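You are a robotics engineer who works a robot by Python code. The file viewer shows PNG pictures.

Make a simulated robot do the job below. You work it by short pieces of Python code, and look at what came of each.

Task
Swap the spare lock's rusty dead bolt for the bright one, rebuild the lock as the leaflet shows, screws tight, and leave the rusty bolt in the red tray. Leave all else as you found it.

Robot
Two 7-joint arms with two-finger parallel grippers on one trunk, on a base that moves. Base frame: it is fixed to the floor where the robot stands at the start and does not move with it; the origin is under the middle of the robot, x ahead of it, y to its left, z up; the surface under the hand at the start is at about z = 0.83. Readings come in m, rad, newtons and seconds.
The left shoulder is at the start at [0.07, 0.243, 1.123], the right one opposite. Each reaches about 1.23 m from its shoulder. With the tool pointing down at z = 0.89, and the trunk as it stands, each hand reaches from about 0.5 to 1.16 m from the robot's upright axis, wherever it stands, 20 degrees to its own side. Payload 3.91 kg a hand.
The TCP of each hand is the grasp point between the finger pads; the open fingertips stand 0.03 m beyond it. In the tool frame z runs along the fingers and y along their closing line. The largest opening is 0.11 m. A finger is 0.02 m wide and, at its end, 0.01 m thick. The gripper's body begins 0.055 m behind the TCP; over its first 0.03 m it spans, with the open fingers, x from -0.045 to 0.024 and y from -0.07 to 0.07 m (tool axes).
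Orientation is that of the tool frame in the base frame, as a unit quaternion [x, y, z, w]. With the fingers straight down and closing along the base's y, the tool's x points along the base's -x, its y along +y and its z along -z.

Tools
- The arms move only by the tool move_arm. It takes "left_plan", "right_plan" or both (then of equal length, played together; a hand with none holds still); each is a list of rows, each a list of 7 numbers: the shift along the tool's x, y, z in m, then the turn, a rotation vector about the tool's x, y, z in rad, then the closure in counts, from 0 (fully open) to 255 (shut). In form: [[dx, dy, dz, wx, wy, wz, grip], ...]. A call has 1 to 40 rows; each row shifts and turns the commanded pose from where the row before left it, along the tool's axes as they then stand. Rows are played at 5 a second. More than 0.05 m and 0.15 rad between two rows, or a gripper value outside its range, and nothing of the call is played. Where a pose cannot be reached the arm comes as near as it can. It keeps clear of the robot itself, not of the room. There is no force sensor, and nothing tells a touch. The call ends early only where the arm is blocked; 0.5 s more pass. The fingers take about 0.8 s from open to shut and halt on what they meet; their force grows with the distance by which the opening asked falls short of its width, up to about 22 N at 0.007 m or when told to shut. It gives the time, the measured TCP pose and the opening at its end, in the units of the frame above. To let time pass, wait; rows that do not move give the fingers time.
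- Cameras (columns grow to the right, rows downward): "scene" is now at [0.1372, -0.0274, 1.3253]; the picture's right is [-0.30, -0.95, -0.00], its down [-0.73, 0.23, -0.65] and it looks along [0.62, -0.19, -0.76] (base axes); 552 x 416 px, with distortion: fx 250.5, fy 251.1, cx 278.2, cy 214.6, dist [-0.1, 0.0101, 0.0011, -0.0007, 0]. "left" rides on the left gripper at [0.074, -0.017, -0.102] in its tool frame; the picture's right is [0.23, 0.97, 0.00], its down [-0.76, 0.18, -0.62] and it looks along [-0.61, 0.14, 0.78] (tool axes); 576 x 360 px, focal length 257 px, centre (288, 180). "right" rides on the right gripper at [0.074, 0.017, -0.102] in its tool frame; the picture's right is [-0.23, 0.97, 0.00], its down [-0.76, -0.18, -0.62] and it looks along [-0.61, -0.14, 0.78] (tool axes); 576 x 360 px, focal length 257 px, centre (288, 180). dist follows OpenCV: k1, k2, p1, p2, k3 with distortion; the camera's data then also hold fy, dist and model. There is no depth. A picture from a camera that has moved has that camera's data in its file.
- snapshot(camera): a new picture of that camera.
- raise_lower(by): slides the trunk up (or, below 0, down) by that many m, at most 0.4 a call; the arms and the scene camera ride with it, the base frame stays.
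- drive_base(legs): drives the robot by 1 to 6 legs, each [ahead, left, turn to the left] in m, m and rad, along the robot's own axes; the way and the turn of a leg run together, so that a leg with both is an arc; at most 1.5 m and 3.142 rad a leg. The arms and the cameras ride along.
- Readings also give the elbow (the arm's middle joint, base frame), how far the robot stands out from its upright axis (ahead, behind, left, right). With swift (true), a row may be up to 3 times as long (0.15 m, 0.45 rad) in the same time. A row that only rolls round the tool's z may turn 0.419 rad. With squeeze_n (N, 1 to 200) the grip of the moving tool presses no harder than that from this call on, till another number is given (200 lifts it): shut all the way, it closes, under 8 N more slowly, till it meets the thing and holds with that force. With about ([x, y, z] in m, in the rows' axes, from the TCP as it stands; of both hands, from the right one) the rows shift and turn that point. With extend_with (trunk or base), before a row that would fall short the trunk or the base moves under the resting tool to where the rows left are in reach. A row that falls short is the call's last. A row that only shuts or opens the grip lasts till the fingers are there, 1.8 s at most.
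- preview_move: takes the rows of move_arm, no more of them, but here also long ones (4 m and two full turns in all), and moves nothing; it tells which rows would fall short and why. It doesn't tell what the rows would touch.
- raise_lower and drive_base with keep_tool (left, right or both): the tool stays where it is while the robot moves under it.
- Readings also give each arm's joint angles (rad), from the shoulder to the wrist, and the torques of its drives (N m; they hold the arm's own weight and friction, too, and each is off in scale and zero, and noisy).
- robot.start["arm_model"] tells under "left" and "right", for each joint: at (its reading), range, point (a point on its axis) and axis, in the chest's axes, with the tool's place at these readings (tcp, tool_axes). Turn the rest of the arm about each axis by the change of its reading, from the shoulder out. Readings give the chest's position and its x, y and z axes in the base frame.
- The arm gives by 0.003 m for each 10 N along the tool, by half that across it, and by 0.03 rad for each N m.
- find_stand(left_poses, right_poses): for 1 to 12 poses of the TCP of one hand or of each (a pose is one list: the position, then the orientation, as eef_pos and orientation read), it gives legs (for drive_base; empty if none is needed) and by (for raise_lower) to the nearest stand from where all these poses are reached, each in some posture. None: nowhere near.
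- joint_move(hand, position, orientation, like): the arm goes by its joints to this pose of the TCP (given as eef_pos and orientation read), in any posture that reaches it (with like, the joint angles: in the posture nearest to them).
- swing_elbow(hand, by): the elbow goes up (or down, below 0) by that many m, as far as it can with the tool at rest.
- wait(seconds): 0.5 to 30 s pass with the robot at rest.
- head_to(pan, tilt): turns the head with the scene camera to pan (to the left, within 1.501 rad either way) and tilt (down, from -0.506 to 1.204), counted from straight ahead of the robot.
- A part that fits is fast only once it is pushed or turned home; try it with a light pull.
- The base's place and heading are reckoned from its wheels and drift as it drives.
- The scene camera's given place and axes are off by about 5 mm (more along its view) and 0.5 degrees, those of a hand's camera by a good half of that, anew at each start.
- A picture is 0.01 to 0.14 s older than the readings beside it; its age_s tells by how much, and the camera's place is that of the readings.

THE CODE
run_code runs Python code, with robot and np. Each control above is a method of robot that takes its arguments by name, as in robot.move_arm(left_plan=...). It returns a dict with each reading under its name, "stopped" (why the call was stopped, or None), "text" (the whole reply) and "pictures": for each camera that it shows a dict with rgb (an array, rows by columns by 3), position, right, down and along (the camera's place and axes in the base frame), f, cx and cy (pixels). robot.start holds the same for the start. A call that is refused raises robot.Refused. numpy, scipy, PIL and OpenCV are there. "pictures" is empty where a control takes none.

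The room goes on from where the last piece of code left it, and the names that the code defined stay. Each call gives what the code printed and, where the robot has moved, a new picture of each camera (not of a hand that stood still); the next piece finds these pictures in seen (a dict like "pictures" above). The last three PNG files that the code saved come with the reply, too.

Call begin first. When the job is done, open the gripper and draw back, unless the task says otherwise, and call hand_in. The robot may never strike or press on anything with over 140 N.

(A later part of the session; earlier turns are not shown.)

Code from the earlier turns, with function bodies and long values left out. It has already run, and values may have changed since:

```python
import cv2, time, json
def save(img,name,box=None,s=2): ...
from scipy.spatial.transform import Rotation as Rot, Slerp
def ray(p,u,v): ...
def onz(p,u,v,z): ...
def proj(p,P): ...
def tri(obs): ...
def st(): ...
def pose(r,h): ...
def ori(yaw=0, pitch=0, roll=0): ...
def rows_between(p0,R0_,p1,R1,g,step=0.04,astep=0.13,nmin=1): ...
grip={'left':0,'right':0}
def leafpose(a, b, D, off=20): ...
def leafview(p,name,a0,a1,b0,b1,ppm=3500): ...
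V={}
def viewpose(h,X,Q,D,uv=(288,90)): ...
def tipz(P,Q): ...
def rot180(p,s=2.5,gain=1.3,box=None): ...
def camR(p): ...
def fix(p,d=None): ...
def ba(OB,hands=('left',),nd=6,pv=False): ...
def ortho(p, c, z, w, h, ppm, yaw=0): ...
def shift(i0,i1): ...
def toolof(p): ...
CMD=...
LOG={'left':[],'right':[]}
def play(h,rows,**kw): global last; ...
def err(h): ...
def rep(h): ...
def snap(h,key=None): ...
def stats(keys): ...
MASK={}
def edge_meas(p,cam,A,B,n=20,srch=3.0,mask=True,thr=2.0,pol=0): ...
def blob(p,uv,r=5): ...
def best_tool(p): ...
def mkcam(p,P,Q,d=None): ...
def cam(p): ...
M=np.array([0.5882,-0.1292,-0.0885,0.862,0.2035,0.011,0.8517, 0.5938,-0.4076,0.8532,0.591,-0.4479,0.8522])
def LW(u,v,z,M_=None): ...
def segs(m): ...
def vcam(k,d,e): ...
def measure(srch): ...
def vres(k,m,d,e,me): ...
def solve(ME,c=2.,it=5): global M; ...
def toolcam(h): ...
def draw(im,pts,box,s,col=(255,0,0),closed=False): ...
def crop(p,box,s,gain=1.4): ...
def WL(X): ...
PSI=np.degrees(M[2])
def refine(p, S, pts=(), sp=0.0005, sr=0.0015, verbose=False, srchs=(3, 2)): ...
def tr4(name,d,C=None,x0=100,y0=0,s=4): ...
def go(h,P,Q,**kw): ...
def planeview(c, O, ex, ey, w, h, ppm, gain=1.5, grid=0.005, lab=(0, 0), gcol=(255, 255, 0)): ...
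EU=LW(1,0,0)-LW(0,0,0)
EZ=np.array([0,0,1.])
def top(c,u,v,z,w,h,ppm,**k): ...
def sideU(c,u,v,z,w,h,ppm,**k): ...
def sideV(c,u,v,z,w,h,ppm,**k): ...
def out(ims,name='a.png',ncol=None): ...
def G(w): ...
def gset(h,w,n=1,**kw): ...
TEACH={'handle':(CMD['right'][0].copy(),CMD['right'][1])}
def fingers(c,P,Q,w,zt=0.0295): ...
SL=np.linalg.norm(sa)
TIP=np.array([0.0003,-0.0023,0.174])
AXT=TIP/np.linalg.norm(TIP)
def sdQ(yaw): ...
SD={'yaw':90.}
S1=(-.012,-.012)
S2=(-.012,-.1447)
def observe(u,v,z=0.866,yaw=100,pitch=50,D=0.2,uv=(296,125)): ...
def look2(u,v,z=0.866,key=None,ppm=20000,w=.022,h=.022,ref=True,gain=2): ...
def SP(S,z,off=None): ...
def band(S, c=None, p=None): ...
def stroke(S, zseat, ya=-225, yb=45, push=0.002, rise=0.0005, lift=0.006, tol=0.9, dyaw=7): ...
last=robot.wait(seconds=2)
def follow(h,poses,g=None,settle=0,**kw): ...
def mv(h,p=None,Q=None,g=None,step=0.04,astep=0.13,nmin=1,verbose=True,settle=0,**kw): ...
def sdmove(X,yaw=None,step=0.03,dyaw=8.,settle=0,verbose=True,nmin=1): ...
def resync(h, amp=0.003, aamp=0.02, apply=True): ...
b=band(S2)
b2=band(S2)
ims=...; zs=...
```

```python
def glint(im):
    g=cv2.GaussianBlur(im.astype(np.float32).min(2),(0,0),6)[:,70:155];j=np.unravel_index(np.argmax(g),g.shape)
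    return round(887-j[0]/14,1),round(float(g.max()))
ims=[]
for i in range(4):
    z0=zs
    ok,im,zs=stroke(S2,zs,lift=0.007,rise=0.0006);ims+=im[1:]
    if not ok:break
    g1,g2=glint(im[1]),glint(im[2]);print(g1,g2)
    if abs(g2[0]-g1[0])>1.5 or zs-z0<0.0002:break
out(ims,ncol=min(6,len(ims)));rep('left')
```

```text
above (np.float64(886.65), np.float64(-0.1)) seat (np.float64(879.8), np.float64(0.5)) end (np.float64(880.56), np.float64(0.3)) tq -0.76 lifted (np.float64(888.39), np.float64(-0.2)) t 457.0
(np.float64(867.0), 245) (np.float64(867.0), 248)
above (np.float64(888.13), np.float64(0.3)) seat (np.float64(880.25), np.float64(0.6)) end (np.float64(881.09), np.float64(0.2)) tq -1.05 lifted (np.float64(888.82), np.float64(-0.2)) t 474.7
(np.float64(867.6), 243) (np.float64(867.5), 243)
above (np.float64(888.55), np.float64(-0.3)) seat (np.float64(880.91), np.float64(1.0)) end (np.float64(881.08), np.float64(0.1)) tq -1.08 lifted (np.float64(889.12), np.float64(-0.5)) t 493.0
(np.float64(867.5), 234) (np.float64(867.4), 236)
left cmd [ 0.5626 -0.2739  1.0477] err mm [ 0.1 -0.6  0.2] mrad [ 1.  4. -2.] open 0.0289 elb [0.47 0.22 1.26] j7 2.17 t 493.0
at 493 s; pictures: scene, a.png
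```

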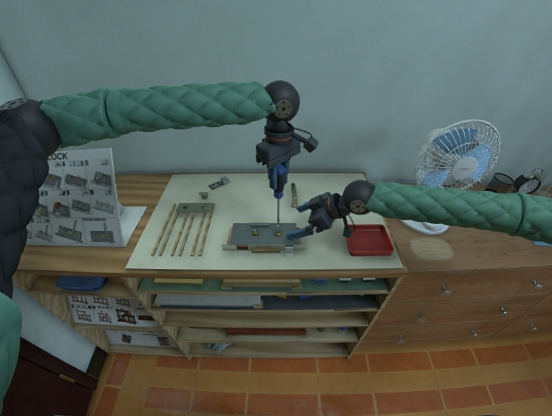

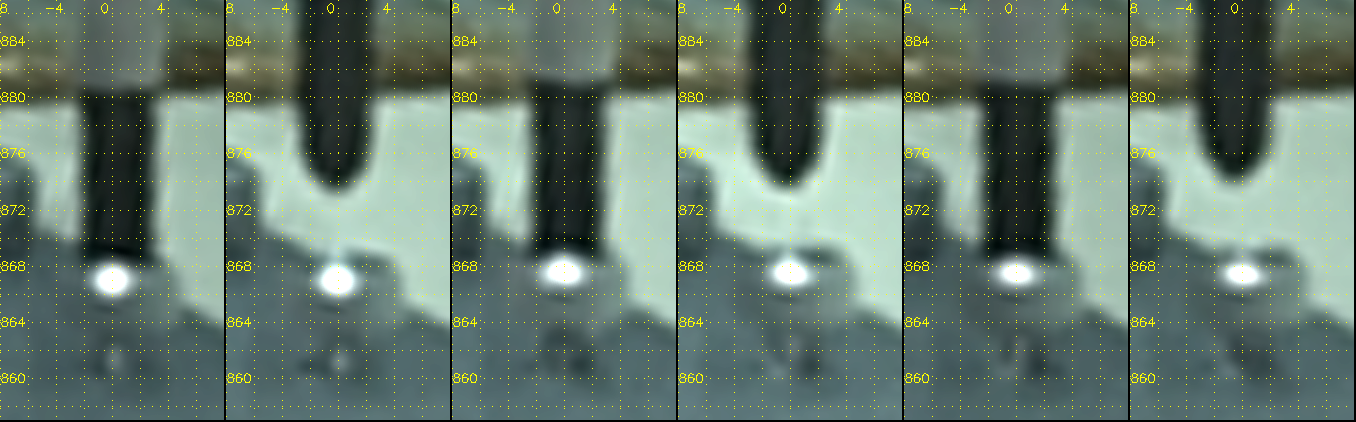

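```python
sdmove(SP(S2,0.92),step=0.02)
P,Q=observe(*S1,yaw=25,pitch=48,D=0.2)
go('right',CMD['right'][0]+[-0.03,0,0.05],CMD['right'][1])
go('right',P+[-.02,0,.04],Q);go('right',P,Q,settle=1)
sdmove(SP(S1,0.92),-90)
sdmove(SP(S1,0.869),-180,settle=2)
CR=refine(snap('right'),segs(M),verbose=True)
b=band(S1);print(b[:2])
out([b[2]]+look2(*S1,0.869,'e5',ppm=19000,gain=1.3))
```

```text
left cmd [ 0.5626 -0.2739  1.094 ] err mm [-0.5  0.9  0.9] mrad [ 1.  4. -2.] open 0.0289 elb [0.47 0.22 1.28] j7 2.17 t 494.0
obs [-0.0708 -0.0422  0.9055] 0.8779780660488944
right cmd [ 0.5083 -0.3368  0.9532] err mm [ 0.8 -2.4  1.6] mrad [0. 0. 1.] open 0.1101 elb [ 0.2  -0.91  1.14] j7 -0.03 t 494.9
right cmd [ 0.4935 -0.1665  0.9455] err mm [-0.4  0.9  3.5] mrad [-1.  3.  3.] open 0.1101 elb [ 0.35 -0.71  1.01] j7 1.25 t 496.9
right cmd [ 0.5134 -0.1666  0.9055] err mm [-0.6 -0.3  1.2] mrad [-1.  1.  2.] open 0.1101 elb [ 0.34 -0.71  0.99] j7 1.24 t 497.7
left cmd [ 0.5747 -0.1418  1.094 ] err mm [ 1.2 -0.5 -0.7] mrad [ 4.  1. -3.] open 0.0289 elb [0.42 0.33 1.25] j7 -0.32 t 502.3
left cmd [ 0.5747 -0.1418  1.043 ] err mm [1.3 0.  0.3] mrad [ 1.  2. -7.] open 0.0289 elb [0.41 0.33 1.22] j7 -1.90 t 505.2
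refine [ 0.1  0.1  0.4 -1.  -0.4  0.5] n 34 med 0.22
(np.float64(884.24), np.float64(1.0))
at 505 s; pictures: scene, right, left, a.png
```

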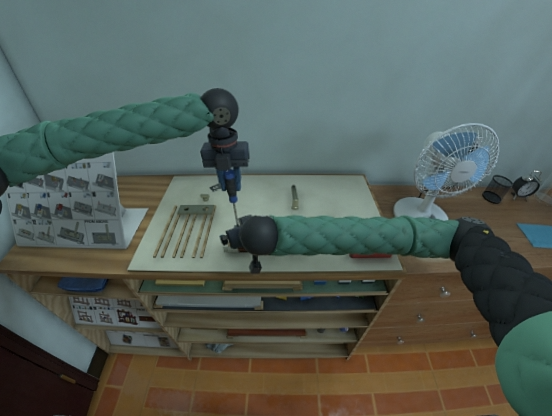

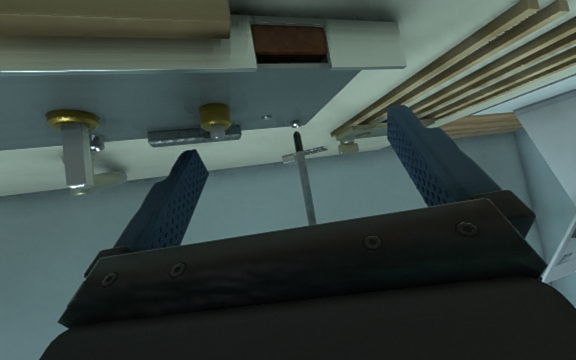

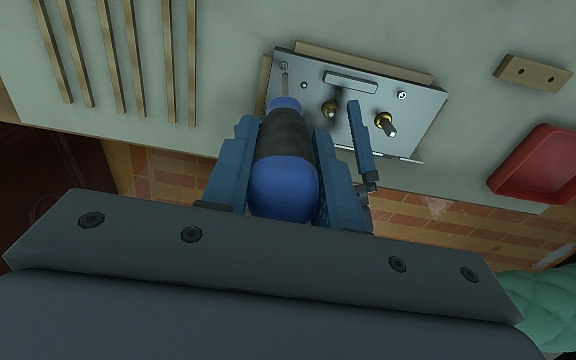

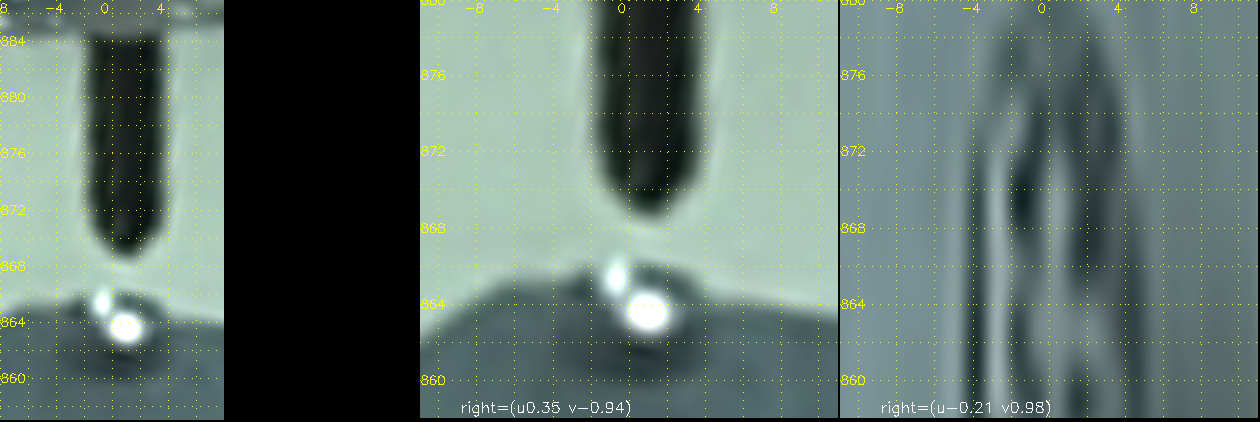

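```python
zs=0.8620;ims=[]
ok,im,zs=stroke(S1,zs,ya=-180,lift=0.007,push=0.0025,dyaw=5);ims+=im
if ok:
    for i in range(2):
        z0=zs
        ok,im,zs=stroke(S1,zs,lift=0.007,rise=0.0006);ims+=im[1:]
        if not ok or zs-z0<0.0002:break
out(ims);rep('left')
```

```text
not seated (np.float64(884.24), np.float64(0.9)) (np.float64(879.4), np.float64(0.9)) 877.0
left cmd [ 0.5747 -0.1418  1.0335] err mm [ 0.4 -0.4  5.9] mrad [-1.  0. -5.] open 0.0289 elb [0.41 0.34 1.22] j7 -1.90 t 507.0
at 507 s; pictures: scene, left, a.png
```

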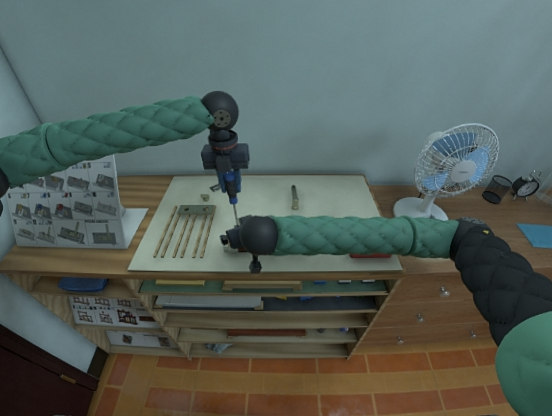

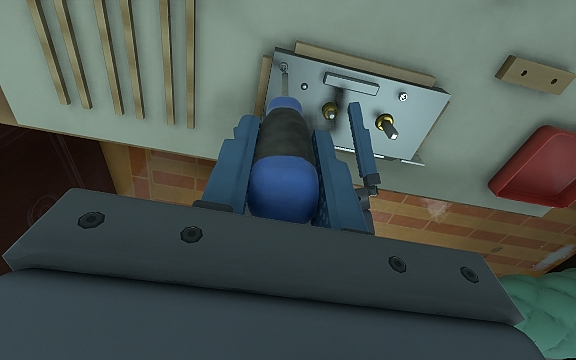

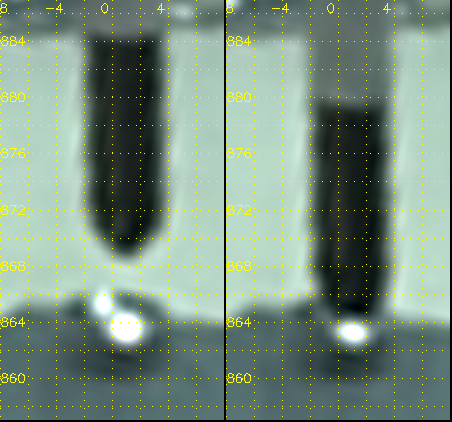

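```python
sdmove(SP(S1,0.869),settle=2);p=snap('left','e6l')
out([crop(V[k],(240,50,330,230),5) for k in['e1l','e5l','e6l']],'b.png')
ims=look2(*S1,0.869,ppm=19000,gain=1.3)
sdmove(SP(S1,0.869),-90,settle=2)
ims+=look2(*S1,0.869,'e7',ppm=19000,gain=1.3)
out(ims)
```

```text
left cmd [ 0.5747 -0.1418  1.043 ] err mm [-0.3 -0.9 -0.6] mrad [-1.  2. -5.] open 0.0289 elb [0.41 0.34 1.22] j7 -1.90 t 507.8
left cmd [ 0.5747 -0.1418  1.043 ] err mm [1.  0.4 0.8] mrad [ 0.  5. -4.] open 0.0289 elb [0.41 0.33 1.22] j7 -0.33 t 511.2
at 511 s; pictures: scene, left, b.png, a.png
```

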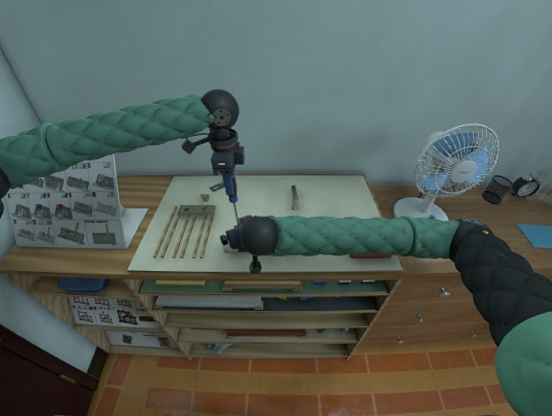

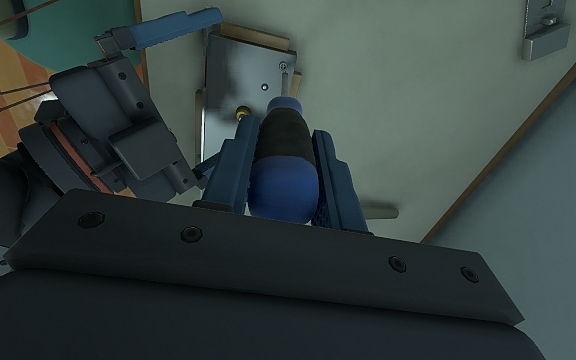

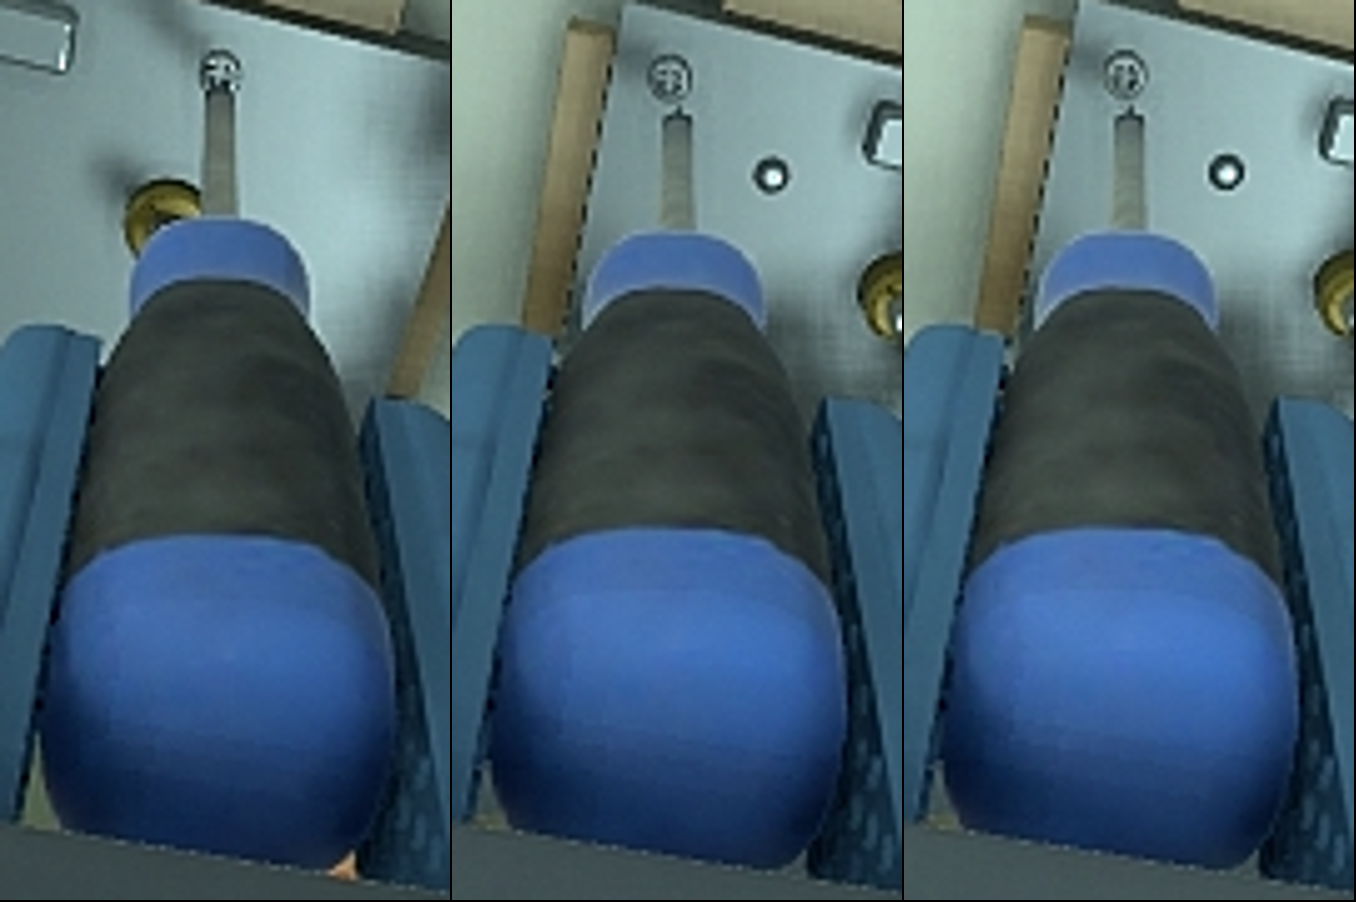

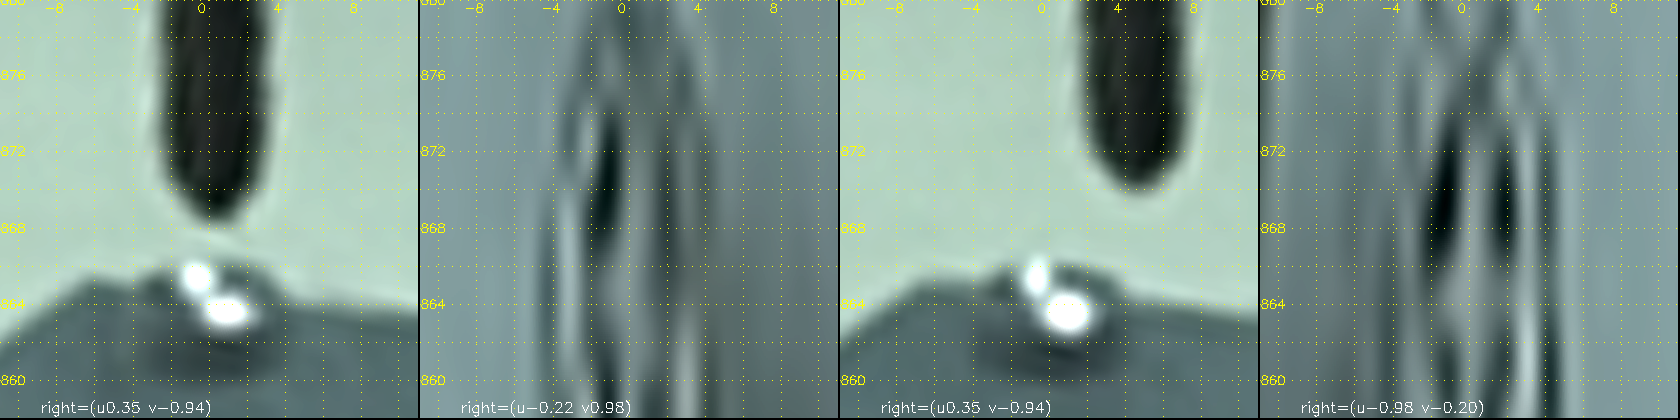

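```python
def tipcal(S,z=0.874,yaws=(-90,0,45,-45,-135,-225,-180)):
    global TIP,AXT
    A=[];B=[];Z=[]
    d=LW(*S,0.88)-CR['position'];d[2]=0;dist=np.linalg.norm(d);d/=dist;ex=np.cross(d,EZ)
    for y in yaws:
        sdmove(SP(S,z),y,settle=2,verbose=False)
        p=snap('right');c=dict(CR);c['rgb']=p['rgb']
        im=planeview(c,LW(*S,z+.008),ex,EZ,.024,.004,10000,gain=1,grid=0).astype(float).mean(2).mean(0)
        w=np.clip((0.5*(np.median(im)+im.min())-im),0,None)>0;x=np.nonzero(w)[0].mean()/10-12
        Q=CMD['left'][1];A.append([1,ex@Q.apply([1,0,0]),ex@Q.apply([0,1,0])]);B.append(x)
    A=np.array(A);B=np.array(B);s_=np.linalg.lstsq(A,B,rcond=None)[0];print('x',B.round(1),'fit',s_.round(2),'res',(B-A@s_).round(1))
    TIP=TIP+np.r_[s_[1:],0]/1000;AXT=TIP/np.linalg.norm(TIP);print('TIP',TIP)
    return s_
tipcal(S1)
sdmove(SP(S1,0.874),settle=2)
tipcal(S1,yaws=(-225,-135,-45,45,0,-90,-180))
sdmove(SP(S1,0.869),settle=2);b=band(S1);print(b[:2]);p=snap('left','e8l')
out([b[2],crop(p,(260,45,310,100),8)])
```

```text
x [ 4.9 -1.5 -3.9  3.4  3.7 -3.2  0.4] fit [-0.2  -4.47  2.39] res [ 0.  -0.7  0.3  0.5 -0.1  0.  -0.1]
TIP [-0.0042  0.0001  0.174 ]
left cmd [ 0.5747 -0.1418  1.048 ] err mm [-0.1 -1.6 -0.6] mrad [ 3.  4. -6.] open 0.0289 elb [0.41 0.34 1.2 ] j7 -1.90 t 529.0
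x [-0.4 -0.2 -0.8 -0.8 -1.2 -0.1 -1.1] fit [-0.66 -0.16  0.25] res [ 0.3  0.1 -0.1  0.2 -0.3  0.4 -0.6]
TIP [-0.0043  0.0003  0.174 ]
left cmd [ 0.5747 -0.1418  1.043 ] err mm [-0.5  0.9 -0. ] mrad [ 4. -1. -2.] open 0.0289 elb [0.41 0.33 1.18] j7 -1.89 t 547.7
(np.float64(884.53), np.float64(-0.8))
at 548 s; pictures: scene, left, a.png
```

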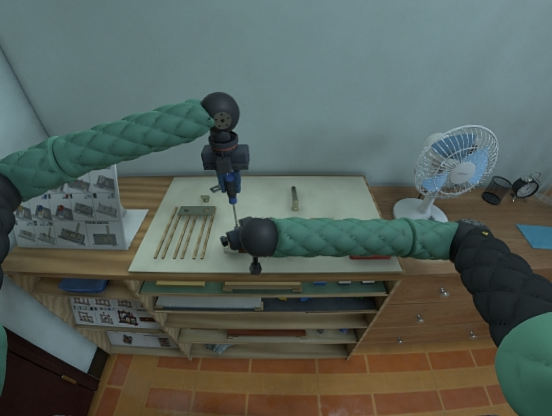

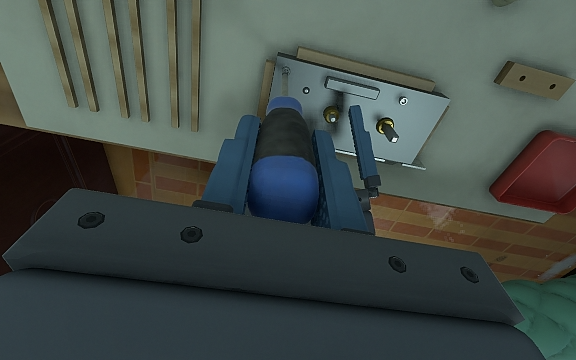

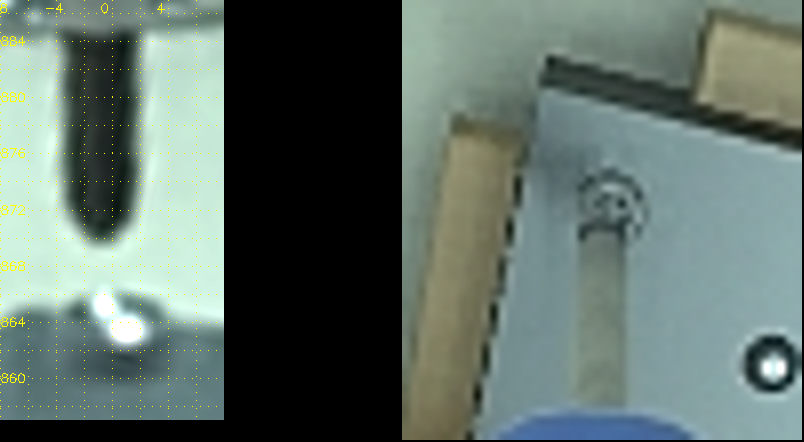

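```python
OFF=np.array([0.0002,-0.001,0])
zs=0.8620;ims=[]
ok,im,zs=stroke(S1,zs,ya=-180,lift=0.007,push=0.002,dyaw=5);ims+=im
if ok:
    for i in range(2):
        z0=zs
        ok,im,zs=stroke(S1,zs,lift=0.007,rise=0.0006);ims+=im[1:]
        if not ok or zs-z0<0.0002:break
if not ok: sdmove(SP(S1,zs+.008))
out(ims);rep('left')
```

```text
above (np.float64(884.34), np.float64(0.3)) seat (np.float64(877.05), np.float64(0.1)) end (np.float64(877.51), np.float64(-0.1)) tq -0.97 lifted (np.float64(885.77), np.float64(0.5)) t 560.7
above (np.float64(885.11), np.float64(0.0)) seat (np.float64(877.36), np.float64(0.0)) end (np.float64(878.02), np.float64(0.0)) tq -0.95 lifted (np.float64(885.75), np.float64(0.9)) t 578.7
above (np.float64(885.88), np.float64(0.6)) seat (np.float64(878.02), np.float64(0.0)) end (np.float64(878.71), np.float64(0.0)) tq -0.82 lifted (np.float64(886.02), np.float64(0.3)) t 596.8
left cmd [ 0.5749 -0.1428  1.0446] err mm [-1.5  1.2 -0.3] mrad [ 1. -2. -4.] open 0.0289 elb [0.41 0.32 1.13] j7 2.02 t 596.8
at 597 s; pictures: scene, left, a.png
```

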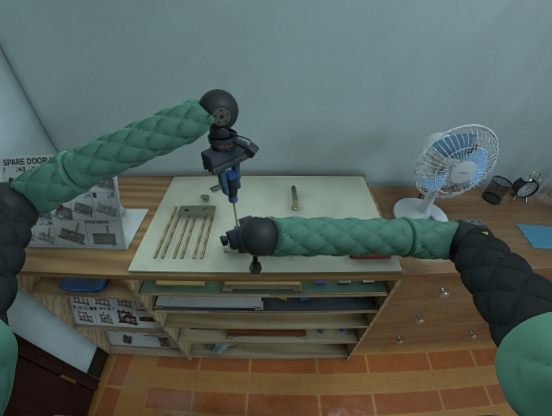

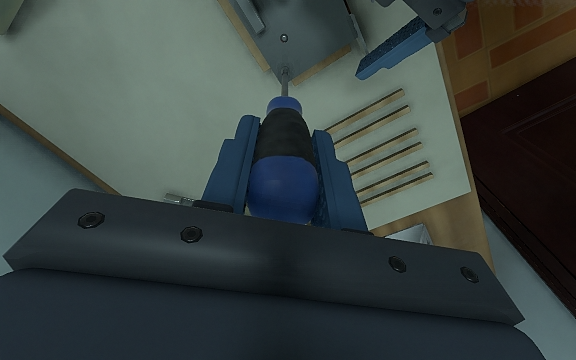

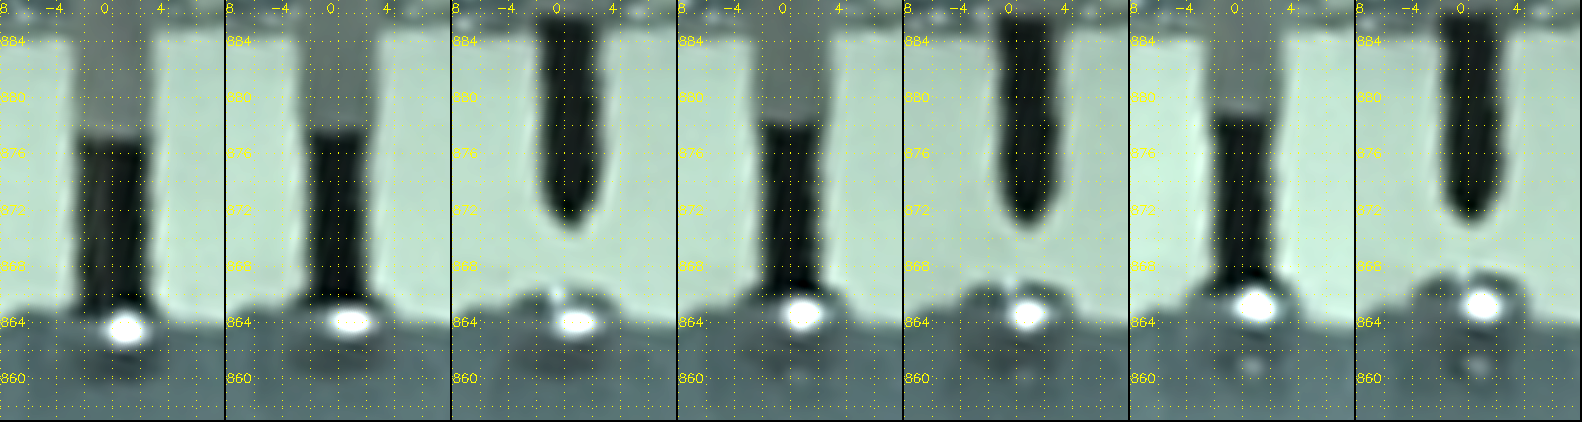

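```python
sdmove(SP(S1,0.89));last=robot.swing_elbow(hand='left',by=0.13);rep('left')
sdmove(SP(S1,0.874),settle=2);print(band(S1)[:2])
ims=[]
for i in range(6):
    z0=zs
    ok,im,zs=stroke(S1,zs,lift=0.007,rise=0.0006);ims+=im[1:]
    if not ok or zs-z0<0.0002:break
if not ok: sdmove(SP(S1,zs+.008))
out(ims,ncol=6);rep('left')
```

```text
left cmd [ 0.5748 -0.1428  1.064 ] err mm [0.1 0.3 0.2] mrad [ 1. -1. -6.] open 0.0289 elb [0.42 0.33 1.15] j7 2.03 t 597.6
left cmd [ 0.5748 -0.1428  1.064 ] err mm [-0.2  0.2  0.6] mrad [ 3. -2. -2.] open 0.0289 elb [0.41 0.33 1.28] j7 2.02 t 599.3
left cmd [ 0.5748 -0.1428  1.048 ] err mm [ 0.7  0.9 -0.1] mrad [ 3. -2. -2.] open 0.0289 elb [0.41 0.34 1.28] j7 2.02 t 599.9
(np.float64(890.47), np.float64(1.0))
above (np.float64(886.61), np.float64(0.7)) seat (np.float64(878.69), np.float64(0.2)) end (np.float64(880.32), np.float64(0.3)) tq -1.33 lifted (np.float64(888.11), np.float64(0.0)) t 617.9
not seated (np.float64(889.63), np.float64(1.3)) (np.float64(881.5), np.float64(1.4)) 880.32
left cmd [ 0.5748 -0.1428  1.0473] err mm [ 0.5 -0.8  0.5] mrad [ 3. -2. -5.] open 0.0289 elb [0.41 0.34 1.25] j7 -2.68 t 627.2
left cmd [ 0.5748 -0.1428  1.0473] err mm [ 0.5 -0.8  0.5] mrad [ 3. -2. -5.] open 0.0289 elb [0.41 0.34 1.25] j7 -2.68 t 627.2
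at 627 s; pictures: scene, left, a.png
```

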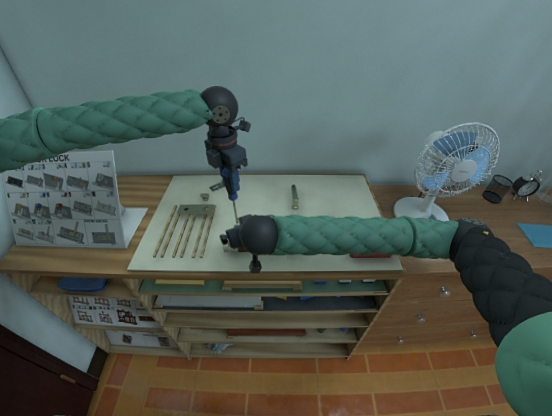

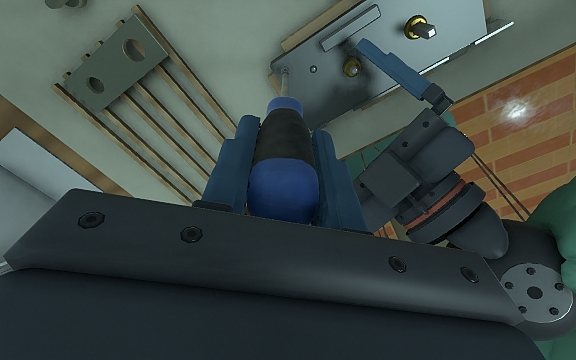

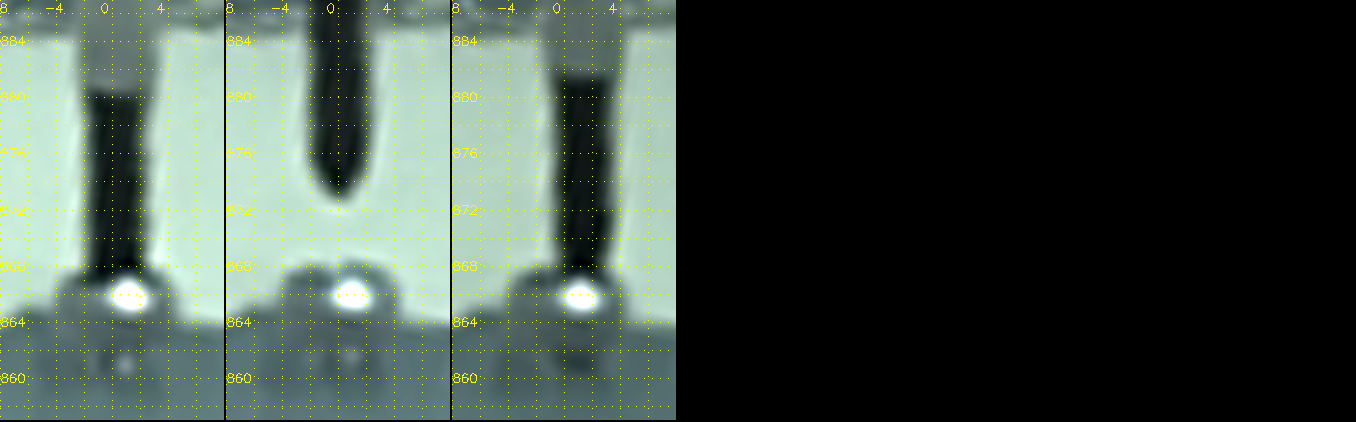

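```python
p=snap('left','e9l')
out([crop(V[k],(240,50,330,230),5) for k in['e6l','e8l','e9l']],'b.png')
sdmove(SP(S1,0.89));resync('left',aamp=0.012)
sdmove(SP(S1,0.874),settle=2,step=0.006);print(band(S1)[:2])
tipcal(S1,yaws=(-225,-135,-45,45,0,-90,-180))
sdmove(SP(S1,0.874),-225,settle=2);b=band(S1);print(b[:2]);p=snap('left','e10l')
out([b[2],crop(p,(260,45,310,100),8)])
```

```text
left cmd [ 0.5748 -0.1427  1.064 ] err mm [ 0.5 -0.1 -0.3] mrad [ 5. -3. -5.] open 0.0289 elb [0.41 0.34 1.26] j7 -2.68 t 627.7
left resync [ 0.1  0.1  0.5  0.  -1.5 -4.6] sd [0.6 0.7 0.3 2.5 2.3 3. ]
left cmd [ 0.5748 -0.1428  1.048 ] err mm [-0.8  0.5  0.2] mrad [-3.  1.  3.] open 0.0289 elb [0.41 0.34 1.25] j7 -2.67 t 634.9
(np.float64(891.28), np.float64(3.7))
x [2.7 0.3 0.3 1.1 1.3 0.3 1.1] fit [ 1.15  1.02 -0.16] res [ 0.6 -0.3  0.  -0.6  0.4  0.2 -0.3]
TIP [-0.0033  0.0002  0.174 ]
left cmd [ 0.5749 -0.1428  1.048 ] err mm [ 0.2 -0.   0.3] mrad [ 6. -3. -1.] open 0.0289 elb [0.41 0.34 1.25] j7 -2.68 t 653.5
(np.float64(891.33), np.float64(0.9))
at 654 s; pictures: scene, b.png, a.png
```

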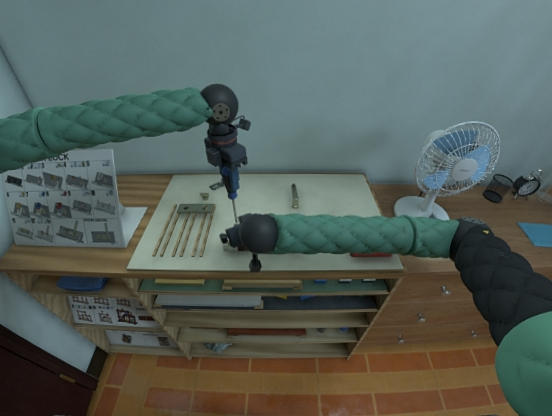

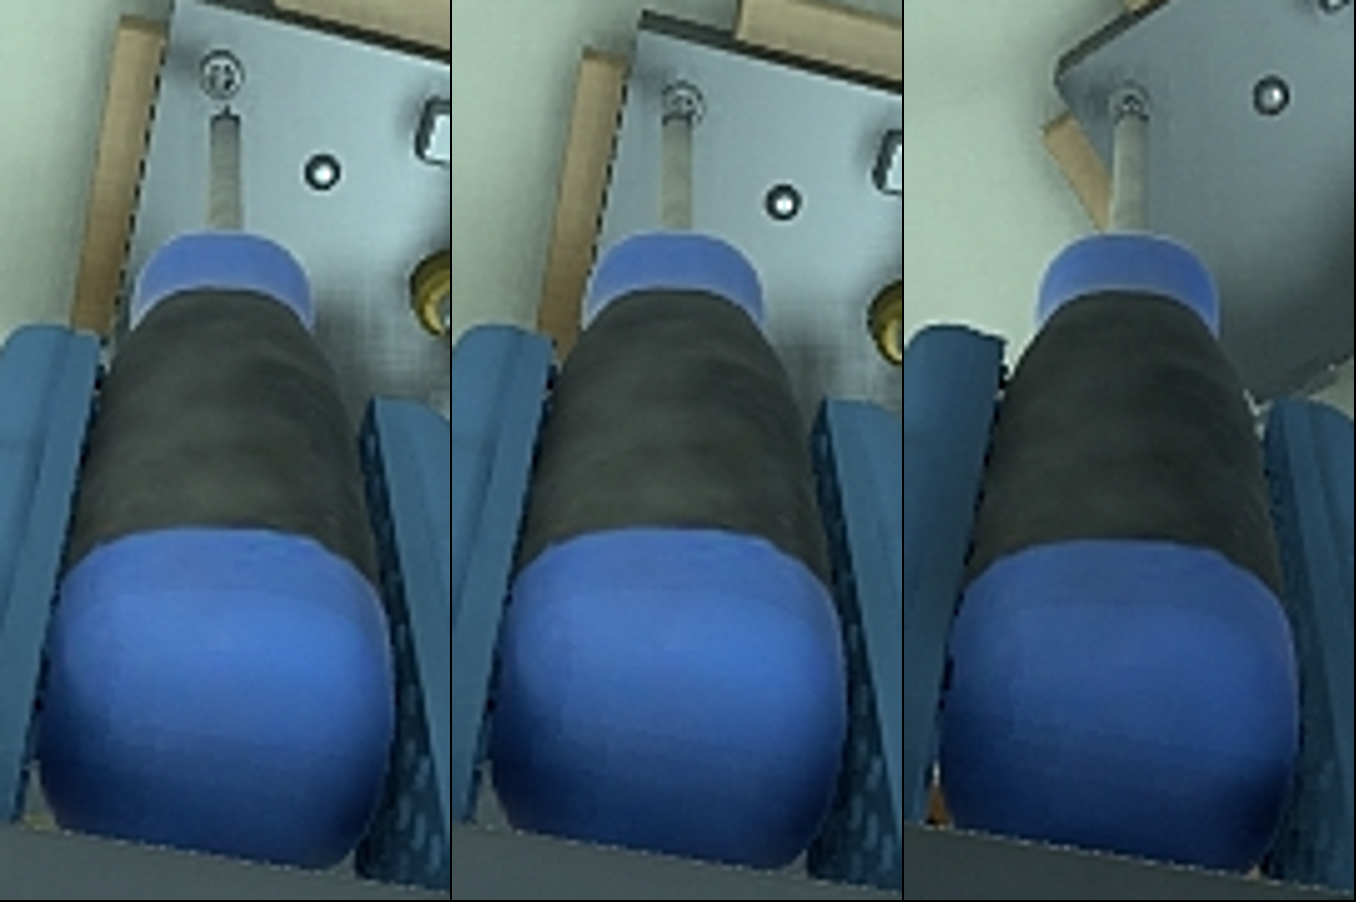

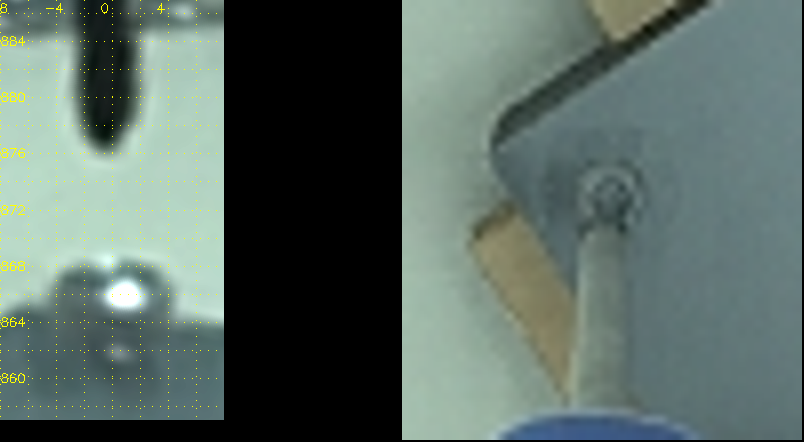

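```python
TIP[2]=0.1718;AXT=TIP/np.linalg.norm(TIP)
def band(S,c=None,p=None,ztip=None):
    c=dict(c or CR);c['rgb']=(p or snap('right'))['rgb']
    if ztip is None: ztip=(CMD['left'][0]+CMD['left'][1].apply(TIP))[2]
    d=LW(*S,0.88)-c['position'];d[2]=0;d/=np.linalg.norm(d);ex=np.cross(d,EZ)
    z0=ztip+0.016
    im=planeview(c,LW(*S,z0),ex,EZ,.02,.02,10000,gain=1,grid=0).astype(float).mean(2)
    row=im[165:195].mean(0);k=np.convolve(row,np.ones(45)/45,'same');x=25+np.argmin(k[25:-25])
    lo=row[x-10:x+10].mean();xs=np.arange(max(0,x-45),min(200,x+46));hi=min(row[xs[:8]].mean(),row[xs[-8:]].mean());w=np.clip((hi*.8+lo*.2-row[xs])/(.6*(hi-lo)),0,1);xc=(w*xs).sum()/w.sum()+.5
    col=im[:,x-10:x+10].mean(1);g=-(col[8:]-col[:-8]);j=np.argmax(g);js=np.arange(max(0,j-10),min(len(g),j+11));w=np.maximum(g[js]-.5*g[j],0);jj=(w*js).sum()/w.sum()+4.5
    return round(float(z0*1000+10-jj/10),2),round(float(xc/10-10),2),planeview(c,LW(*S,0.872),ex,EZ,.016,.03,14000,gain=1.4,grid=.002,lab=(0,.872,1))
def tipcal(S,z=0.872,yaws=(-225,-135,-45,45,0,-90,-180)):
    global TIP,AXT
    A=[];B=[];Z=[]
    d=LW(*S,0.88)-CR['position'];d[2]=0;d/=np.linalg.norm(d);ex=np.cross(d,EZ)
    for y in yaws:
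        sdmove(SP(S,z),y,settle=2,verbose=False);b=band(S)
        Q=CMD['left'][1];A.append([1,ex@Q.apply([1,0,0]),ex@Q.apply([0,1,0])]);B.append(b[1]);Z.append(b[0]-15-z*1000)
    A=np.array(A);B=np.array(B);s_=np.linalg.lstsq(A,B,rcond=None)[0];print('x',B.round(1),'fit',s_.round(2),'res',(B-A@s_).round(1),'dz',np.round(Z,1))
    TIP=TIP+np.r_[s_[1:],-np.mean(Z)]/1000;AXT=TIP/np.linalg.norm(TIP);print('TIP',TIP)
tipcal(S1)
def stroke(S,zseat,ya=-225,yb=45,push=0.002,rise=0.0006,lift=0.007,tol=0.6,dyaw=7):
    global TIP
    sdmove(SP(S,zseat+lift),ya,dyaw=8.5,settle=2,verbose=False)
    b0=band(S);dz=b0[0]/1000-.015-(zseat+lift)
    if abs(dz)<0.003: TIP[2]-=0.7*dz
    sdmove(SP(S,zseat-push),step=0.002,settle=1,verbose=False)
    b1=band(S);exp=(zseat+0.015)*1000;y=ya;sg=np.sign(yb-ya)
    while b1[0]-exp>tol and abs(y-ya)<100:
        y+=sg*15;sdmove(SP(S,zseat-push*.6),y,dyaw=5,settle=1,verbose=False);b1=band(S);print(' seek',y,b1[:2])
    if b1[0]-exp>tol:
        print('not seated',b0[:2],b1[:2],exp);sdmove(SP(S,zseat+lift));return False,[b0[2],b1[2]],zseat
    sdmove(SP(S,zseat-push+rise),yb,dyaw=dyaw,settle=1,verbose=False)
    b2=band(S);tq=last['left_joint torques'][6]
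    sdmove(SP(S,zseat+lift+rise),step=0.002,settle=1,verbose=False)
    b3=band(S)
    print('above',b0[:2],'seat',b1[:2],'end',b2[:2],'tq',tq,'lifted',b3[:2],'TIPz %.4f'%TIP[2],'elb',last['left_elbow'][2],'t',last['time'])
    return True,[b1[2],b2[2],b3[2]],min(b2[0]/1000-0.015,zseat+max(rise,0)+.0002)
zs=0.8643
ok,ims,zs=stroke(S1,zs)
out(ims)
```

```text
x [0.6 1.1 1.1 1.2 1.  0.9 1.9] fit [1.12 0.02 0.1 ] res [-0.6 -0.1  0.   0.2  0.  -0.2  0.6] dz [-1.  -1.2 -0.1 -0.6 -0.6 -0.8 -0.8]
TIP [-0.0033  0.0003  0.1725]
 seek -210 (877.9, 0.21)
above (886.49, 1.11) seat (877.9, 0.21) end (880.02, -0.02) tq -1.0 lifted (887.34, 1.16) TIPz 0.1724 elb 1.2611 t 684.0
at 684 s; pictures: scene, left, a.png
```

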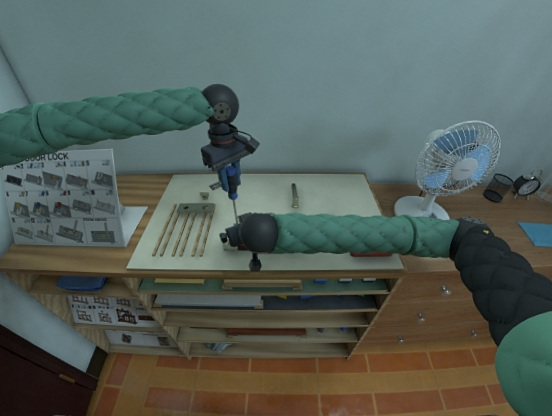

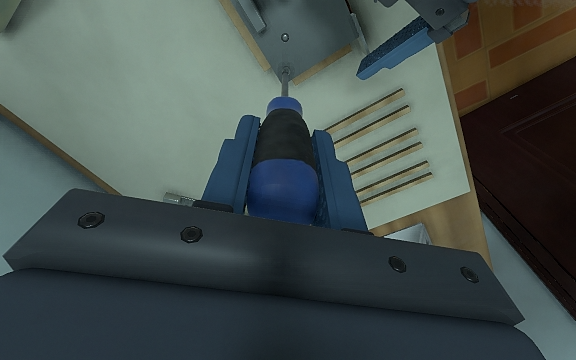

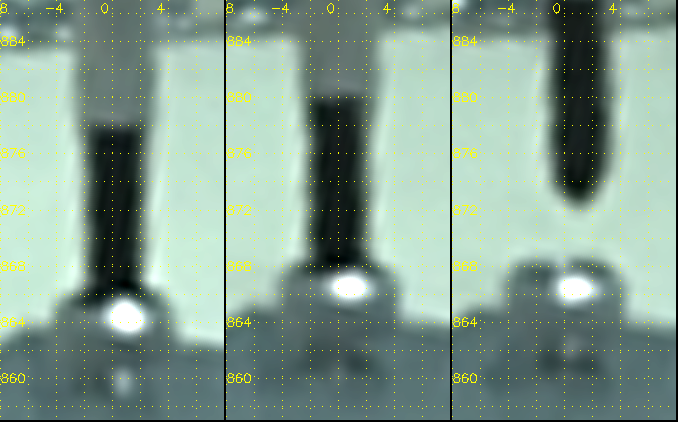

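```python
def setref(S):
    global CR,REFG,REFM
    p=snap('right');CR=refine(p,segs(M),verbose=True)
    REFG=cv2.GaussianBlur(np.log(p['rgb'].mean(2).astype(np.float32)+10),(0,0),1)
    u,v=proj(CR,LW(*S,0.861))[0].astype(int)
    m=np.zeros((360,576),np.uint8);m[max(v-45,2):v+14,u-70:u+70]=1;m[v-4:,u-10:u+14]=0;m[MASK['right']>0]=0;REFM=m
def steady(p):
    g=cv2.GaussianBlur(np.log(p['rgb'].mean(2).astype(np.float32)+10),(0,0),1)
    W=np.eye(2,3,dtype=np.float32)
    try: cc,W=cv2.findTransformECC(REFG,g,W,cv2.MOTION_TRANSLATION,(3,50,1e-5),REFM,1)
    except Exception as e: print('ecc fail')
    c=dict(CR);c['rgb']=p['rgb'];c['cx']=CR['cx']+W[0,2];c['cy']=CR['cy']+W[1,2];return c
_band=band
def band(S,ztip=None):
    p=snap('right');return _band(S,steady(p),p,ztip)
setref(S1)
OFF=np.array([0,0,0.])
zs=0.8650;ims=[]
for i in range(3):
    ok,im,zs=stroke(S1,zs);ims+=im[1:]
    if not ok:break
out(ims,ncol=6)
```

```text
refine [ 0.2  0.1  0.7 -0.4 -0.7  0.4] n 35 med 0.17
above (887.96, -0.06) seat (880.09, 0.05) end (880.7, 0.04) tq -0.62 lifted (887.57, 0.72) TIPz 0.1717 elb 1.252 t 702.0
above (887.7, 0.85) seat (880.64, 0.08) end (881.53, 0.39) tq -0.75 lifted (888.42, 0.34) TIPz 0.1717 elb 1.246 t 720.2
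above (889.3, 0.22) seat (881.67, -0.06) end (881.77, 0.53) tq -1.08 lifted (889.19, -0.0) TIPz 0.1712 elb 1.236 t 738.4
at 738 s; pictures: scene, a.png
```

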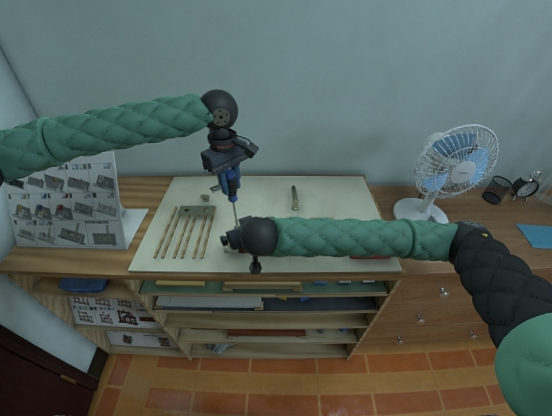

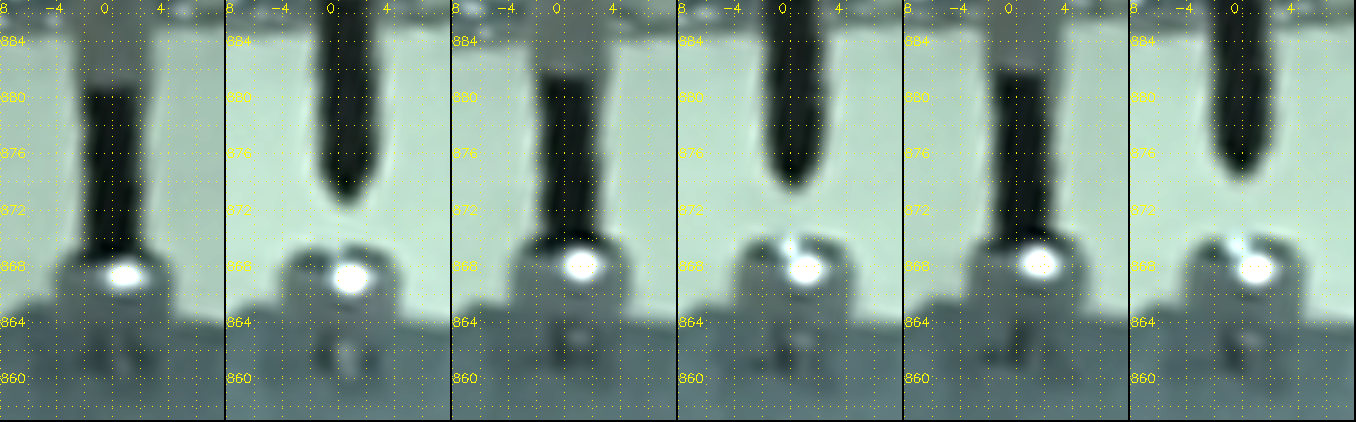

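```python
sdmove(SP(S1,0.95),0)
sdmove(LW(0.02,0.02,0.95))
Pq,Qq=CMD['right']
go('right',Pq-EU*0.05+EZ*0.03,Qq)
go('right',LW(-.1,-.2,0.98),ori(PSI+60,60))
PRh,QRh=TEACH['handover_r']
go('right',PRh+QRh.apply([0,0,-0.09]),QRh,g=G(0.06))
resync('right')
axis=PRh+QRh.apply([0,0,0.0195]);tipH=axis+QRh.apply([SL-0.086,0,0])
print(WL(axis),WL(tipH))
sdmove(tipH,0,settle=2)
go('right',PRh,QRh,step=0.012,settle=2);snap('right','hb0');snap('left','hb0l')
out([crop(V['sd7'],(220,0,380,230),3),crop(V['hb0'],(220,0,380,230),3),crop(V['hb0l'],(200,40,360,230),3)])
```

```text
left cmd [ 0.5747 -0.1418  1.1211] err mm [ 1.1 -0.2  0.6] mrad [-1. -3. -2.] open 0.0292 elb [0.42 0.33 1.26] j7 1.25 t 740.1
left cmd [ 0.6095 -0.1128  1.1212] err mm [-0.1  0.9  0. ] mrad [-3. -3. -0.] open 0.0292 elb [0.41 0.35 1.26] j7 1.16 t 740.9
right cmd [ 0.4637 -0.162   0.9354] err mm [-0.8  0.1  2.1] mrad [-1.  3.  3.] open 0.1101 elb [ 0.34 -0.7   0.99] j7 1.27 t 742.1
right cmd [ 0.4699 -0.3209  0.98  ] err mm [-0.2  0.2 -1.3] mrad [-3.  1. -0.] open 0.1101 elb [ 0.18 -0.92  1.12] j7 0.61 t 744.3
right cmd [ 0.5705 -0.3196  1.05  ] err mm [ 0.8 -0.3  1.2] mrad [-1.  3.  3.] open 0.0594 elb [ 0.28 -0.85  1.32] j7 0.65 t 746.6
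right resync [0.5 0.2 0.  0.1 1.4 2.5] sd [0.6 0.5 0.6 2.9 1.7 2.6]
[ 0.   -0.08  1.05] [ 0.     -0.08    0.9289]
left cmd [ 0.5805 -0.2106  1.1002] err mm [-0.5 -0.3 -0.7] mrad [-1. -3. -0.] open 0.0292 elb [0.45 0.27 1.26] j7 1.31 t 755.7
right cmd [ 0.5787 -0.2301  1.05  ] err mm [-1.9  0.4  1.6] mrad [-0. -0.  2.] open 0.0594 elb [ 0.32 -0.81  1.27] j7 0.64 t 757.8
at 758 s; pictures: scene, right, left, a.png
```

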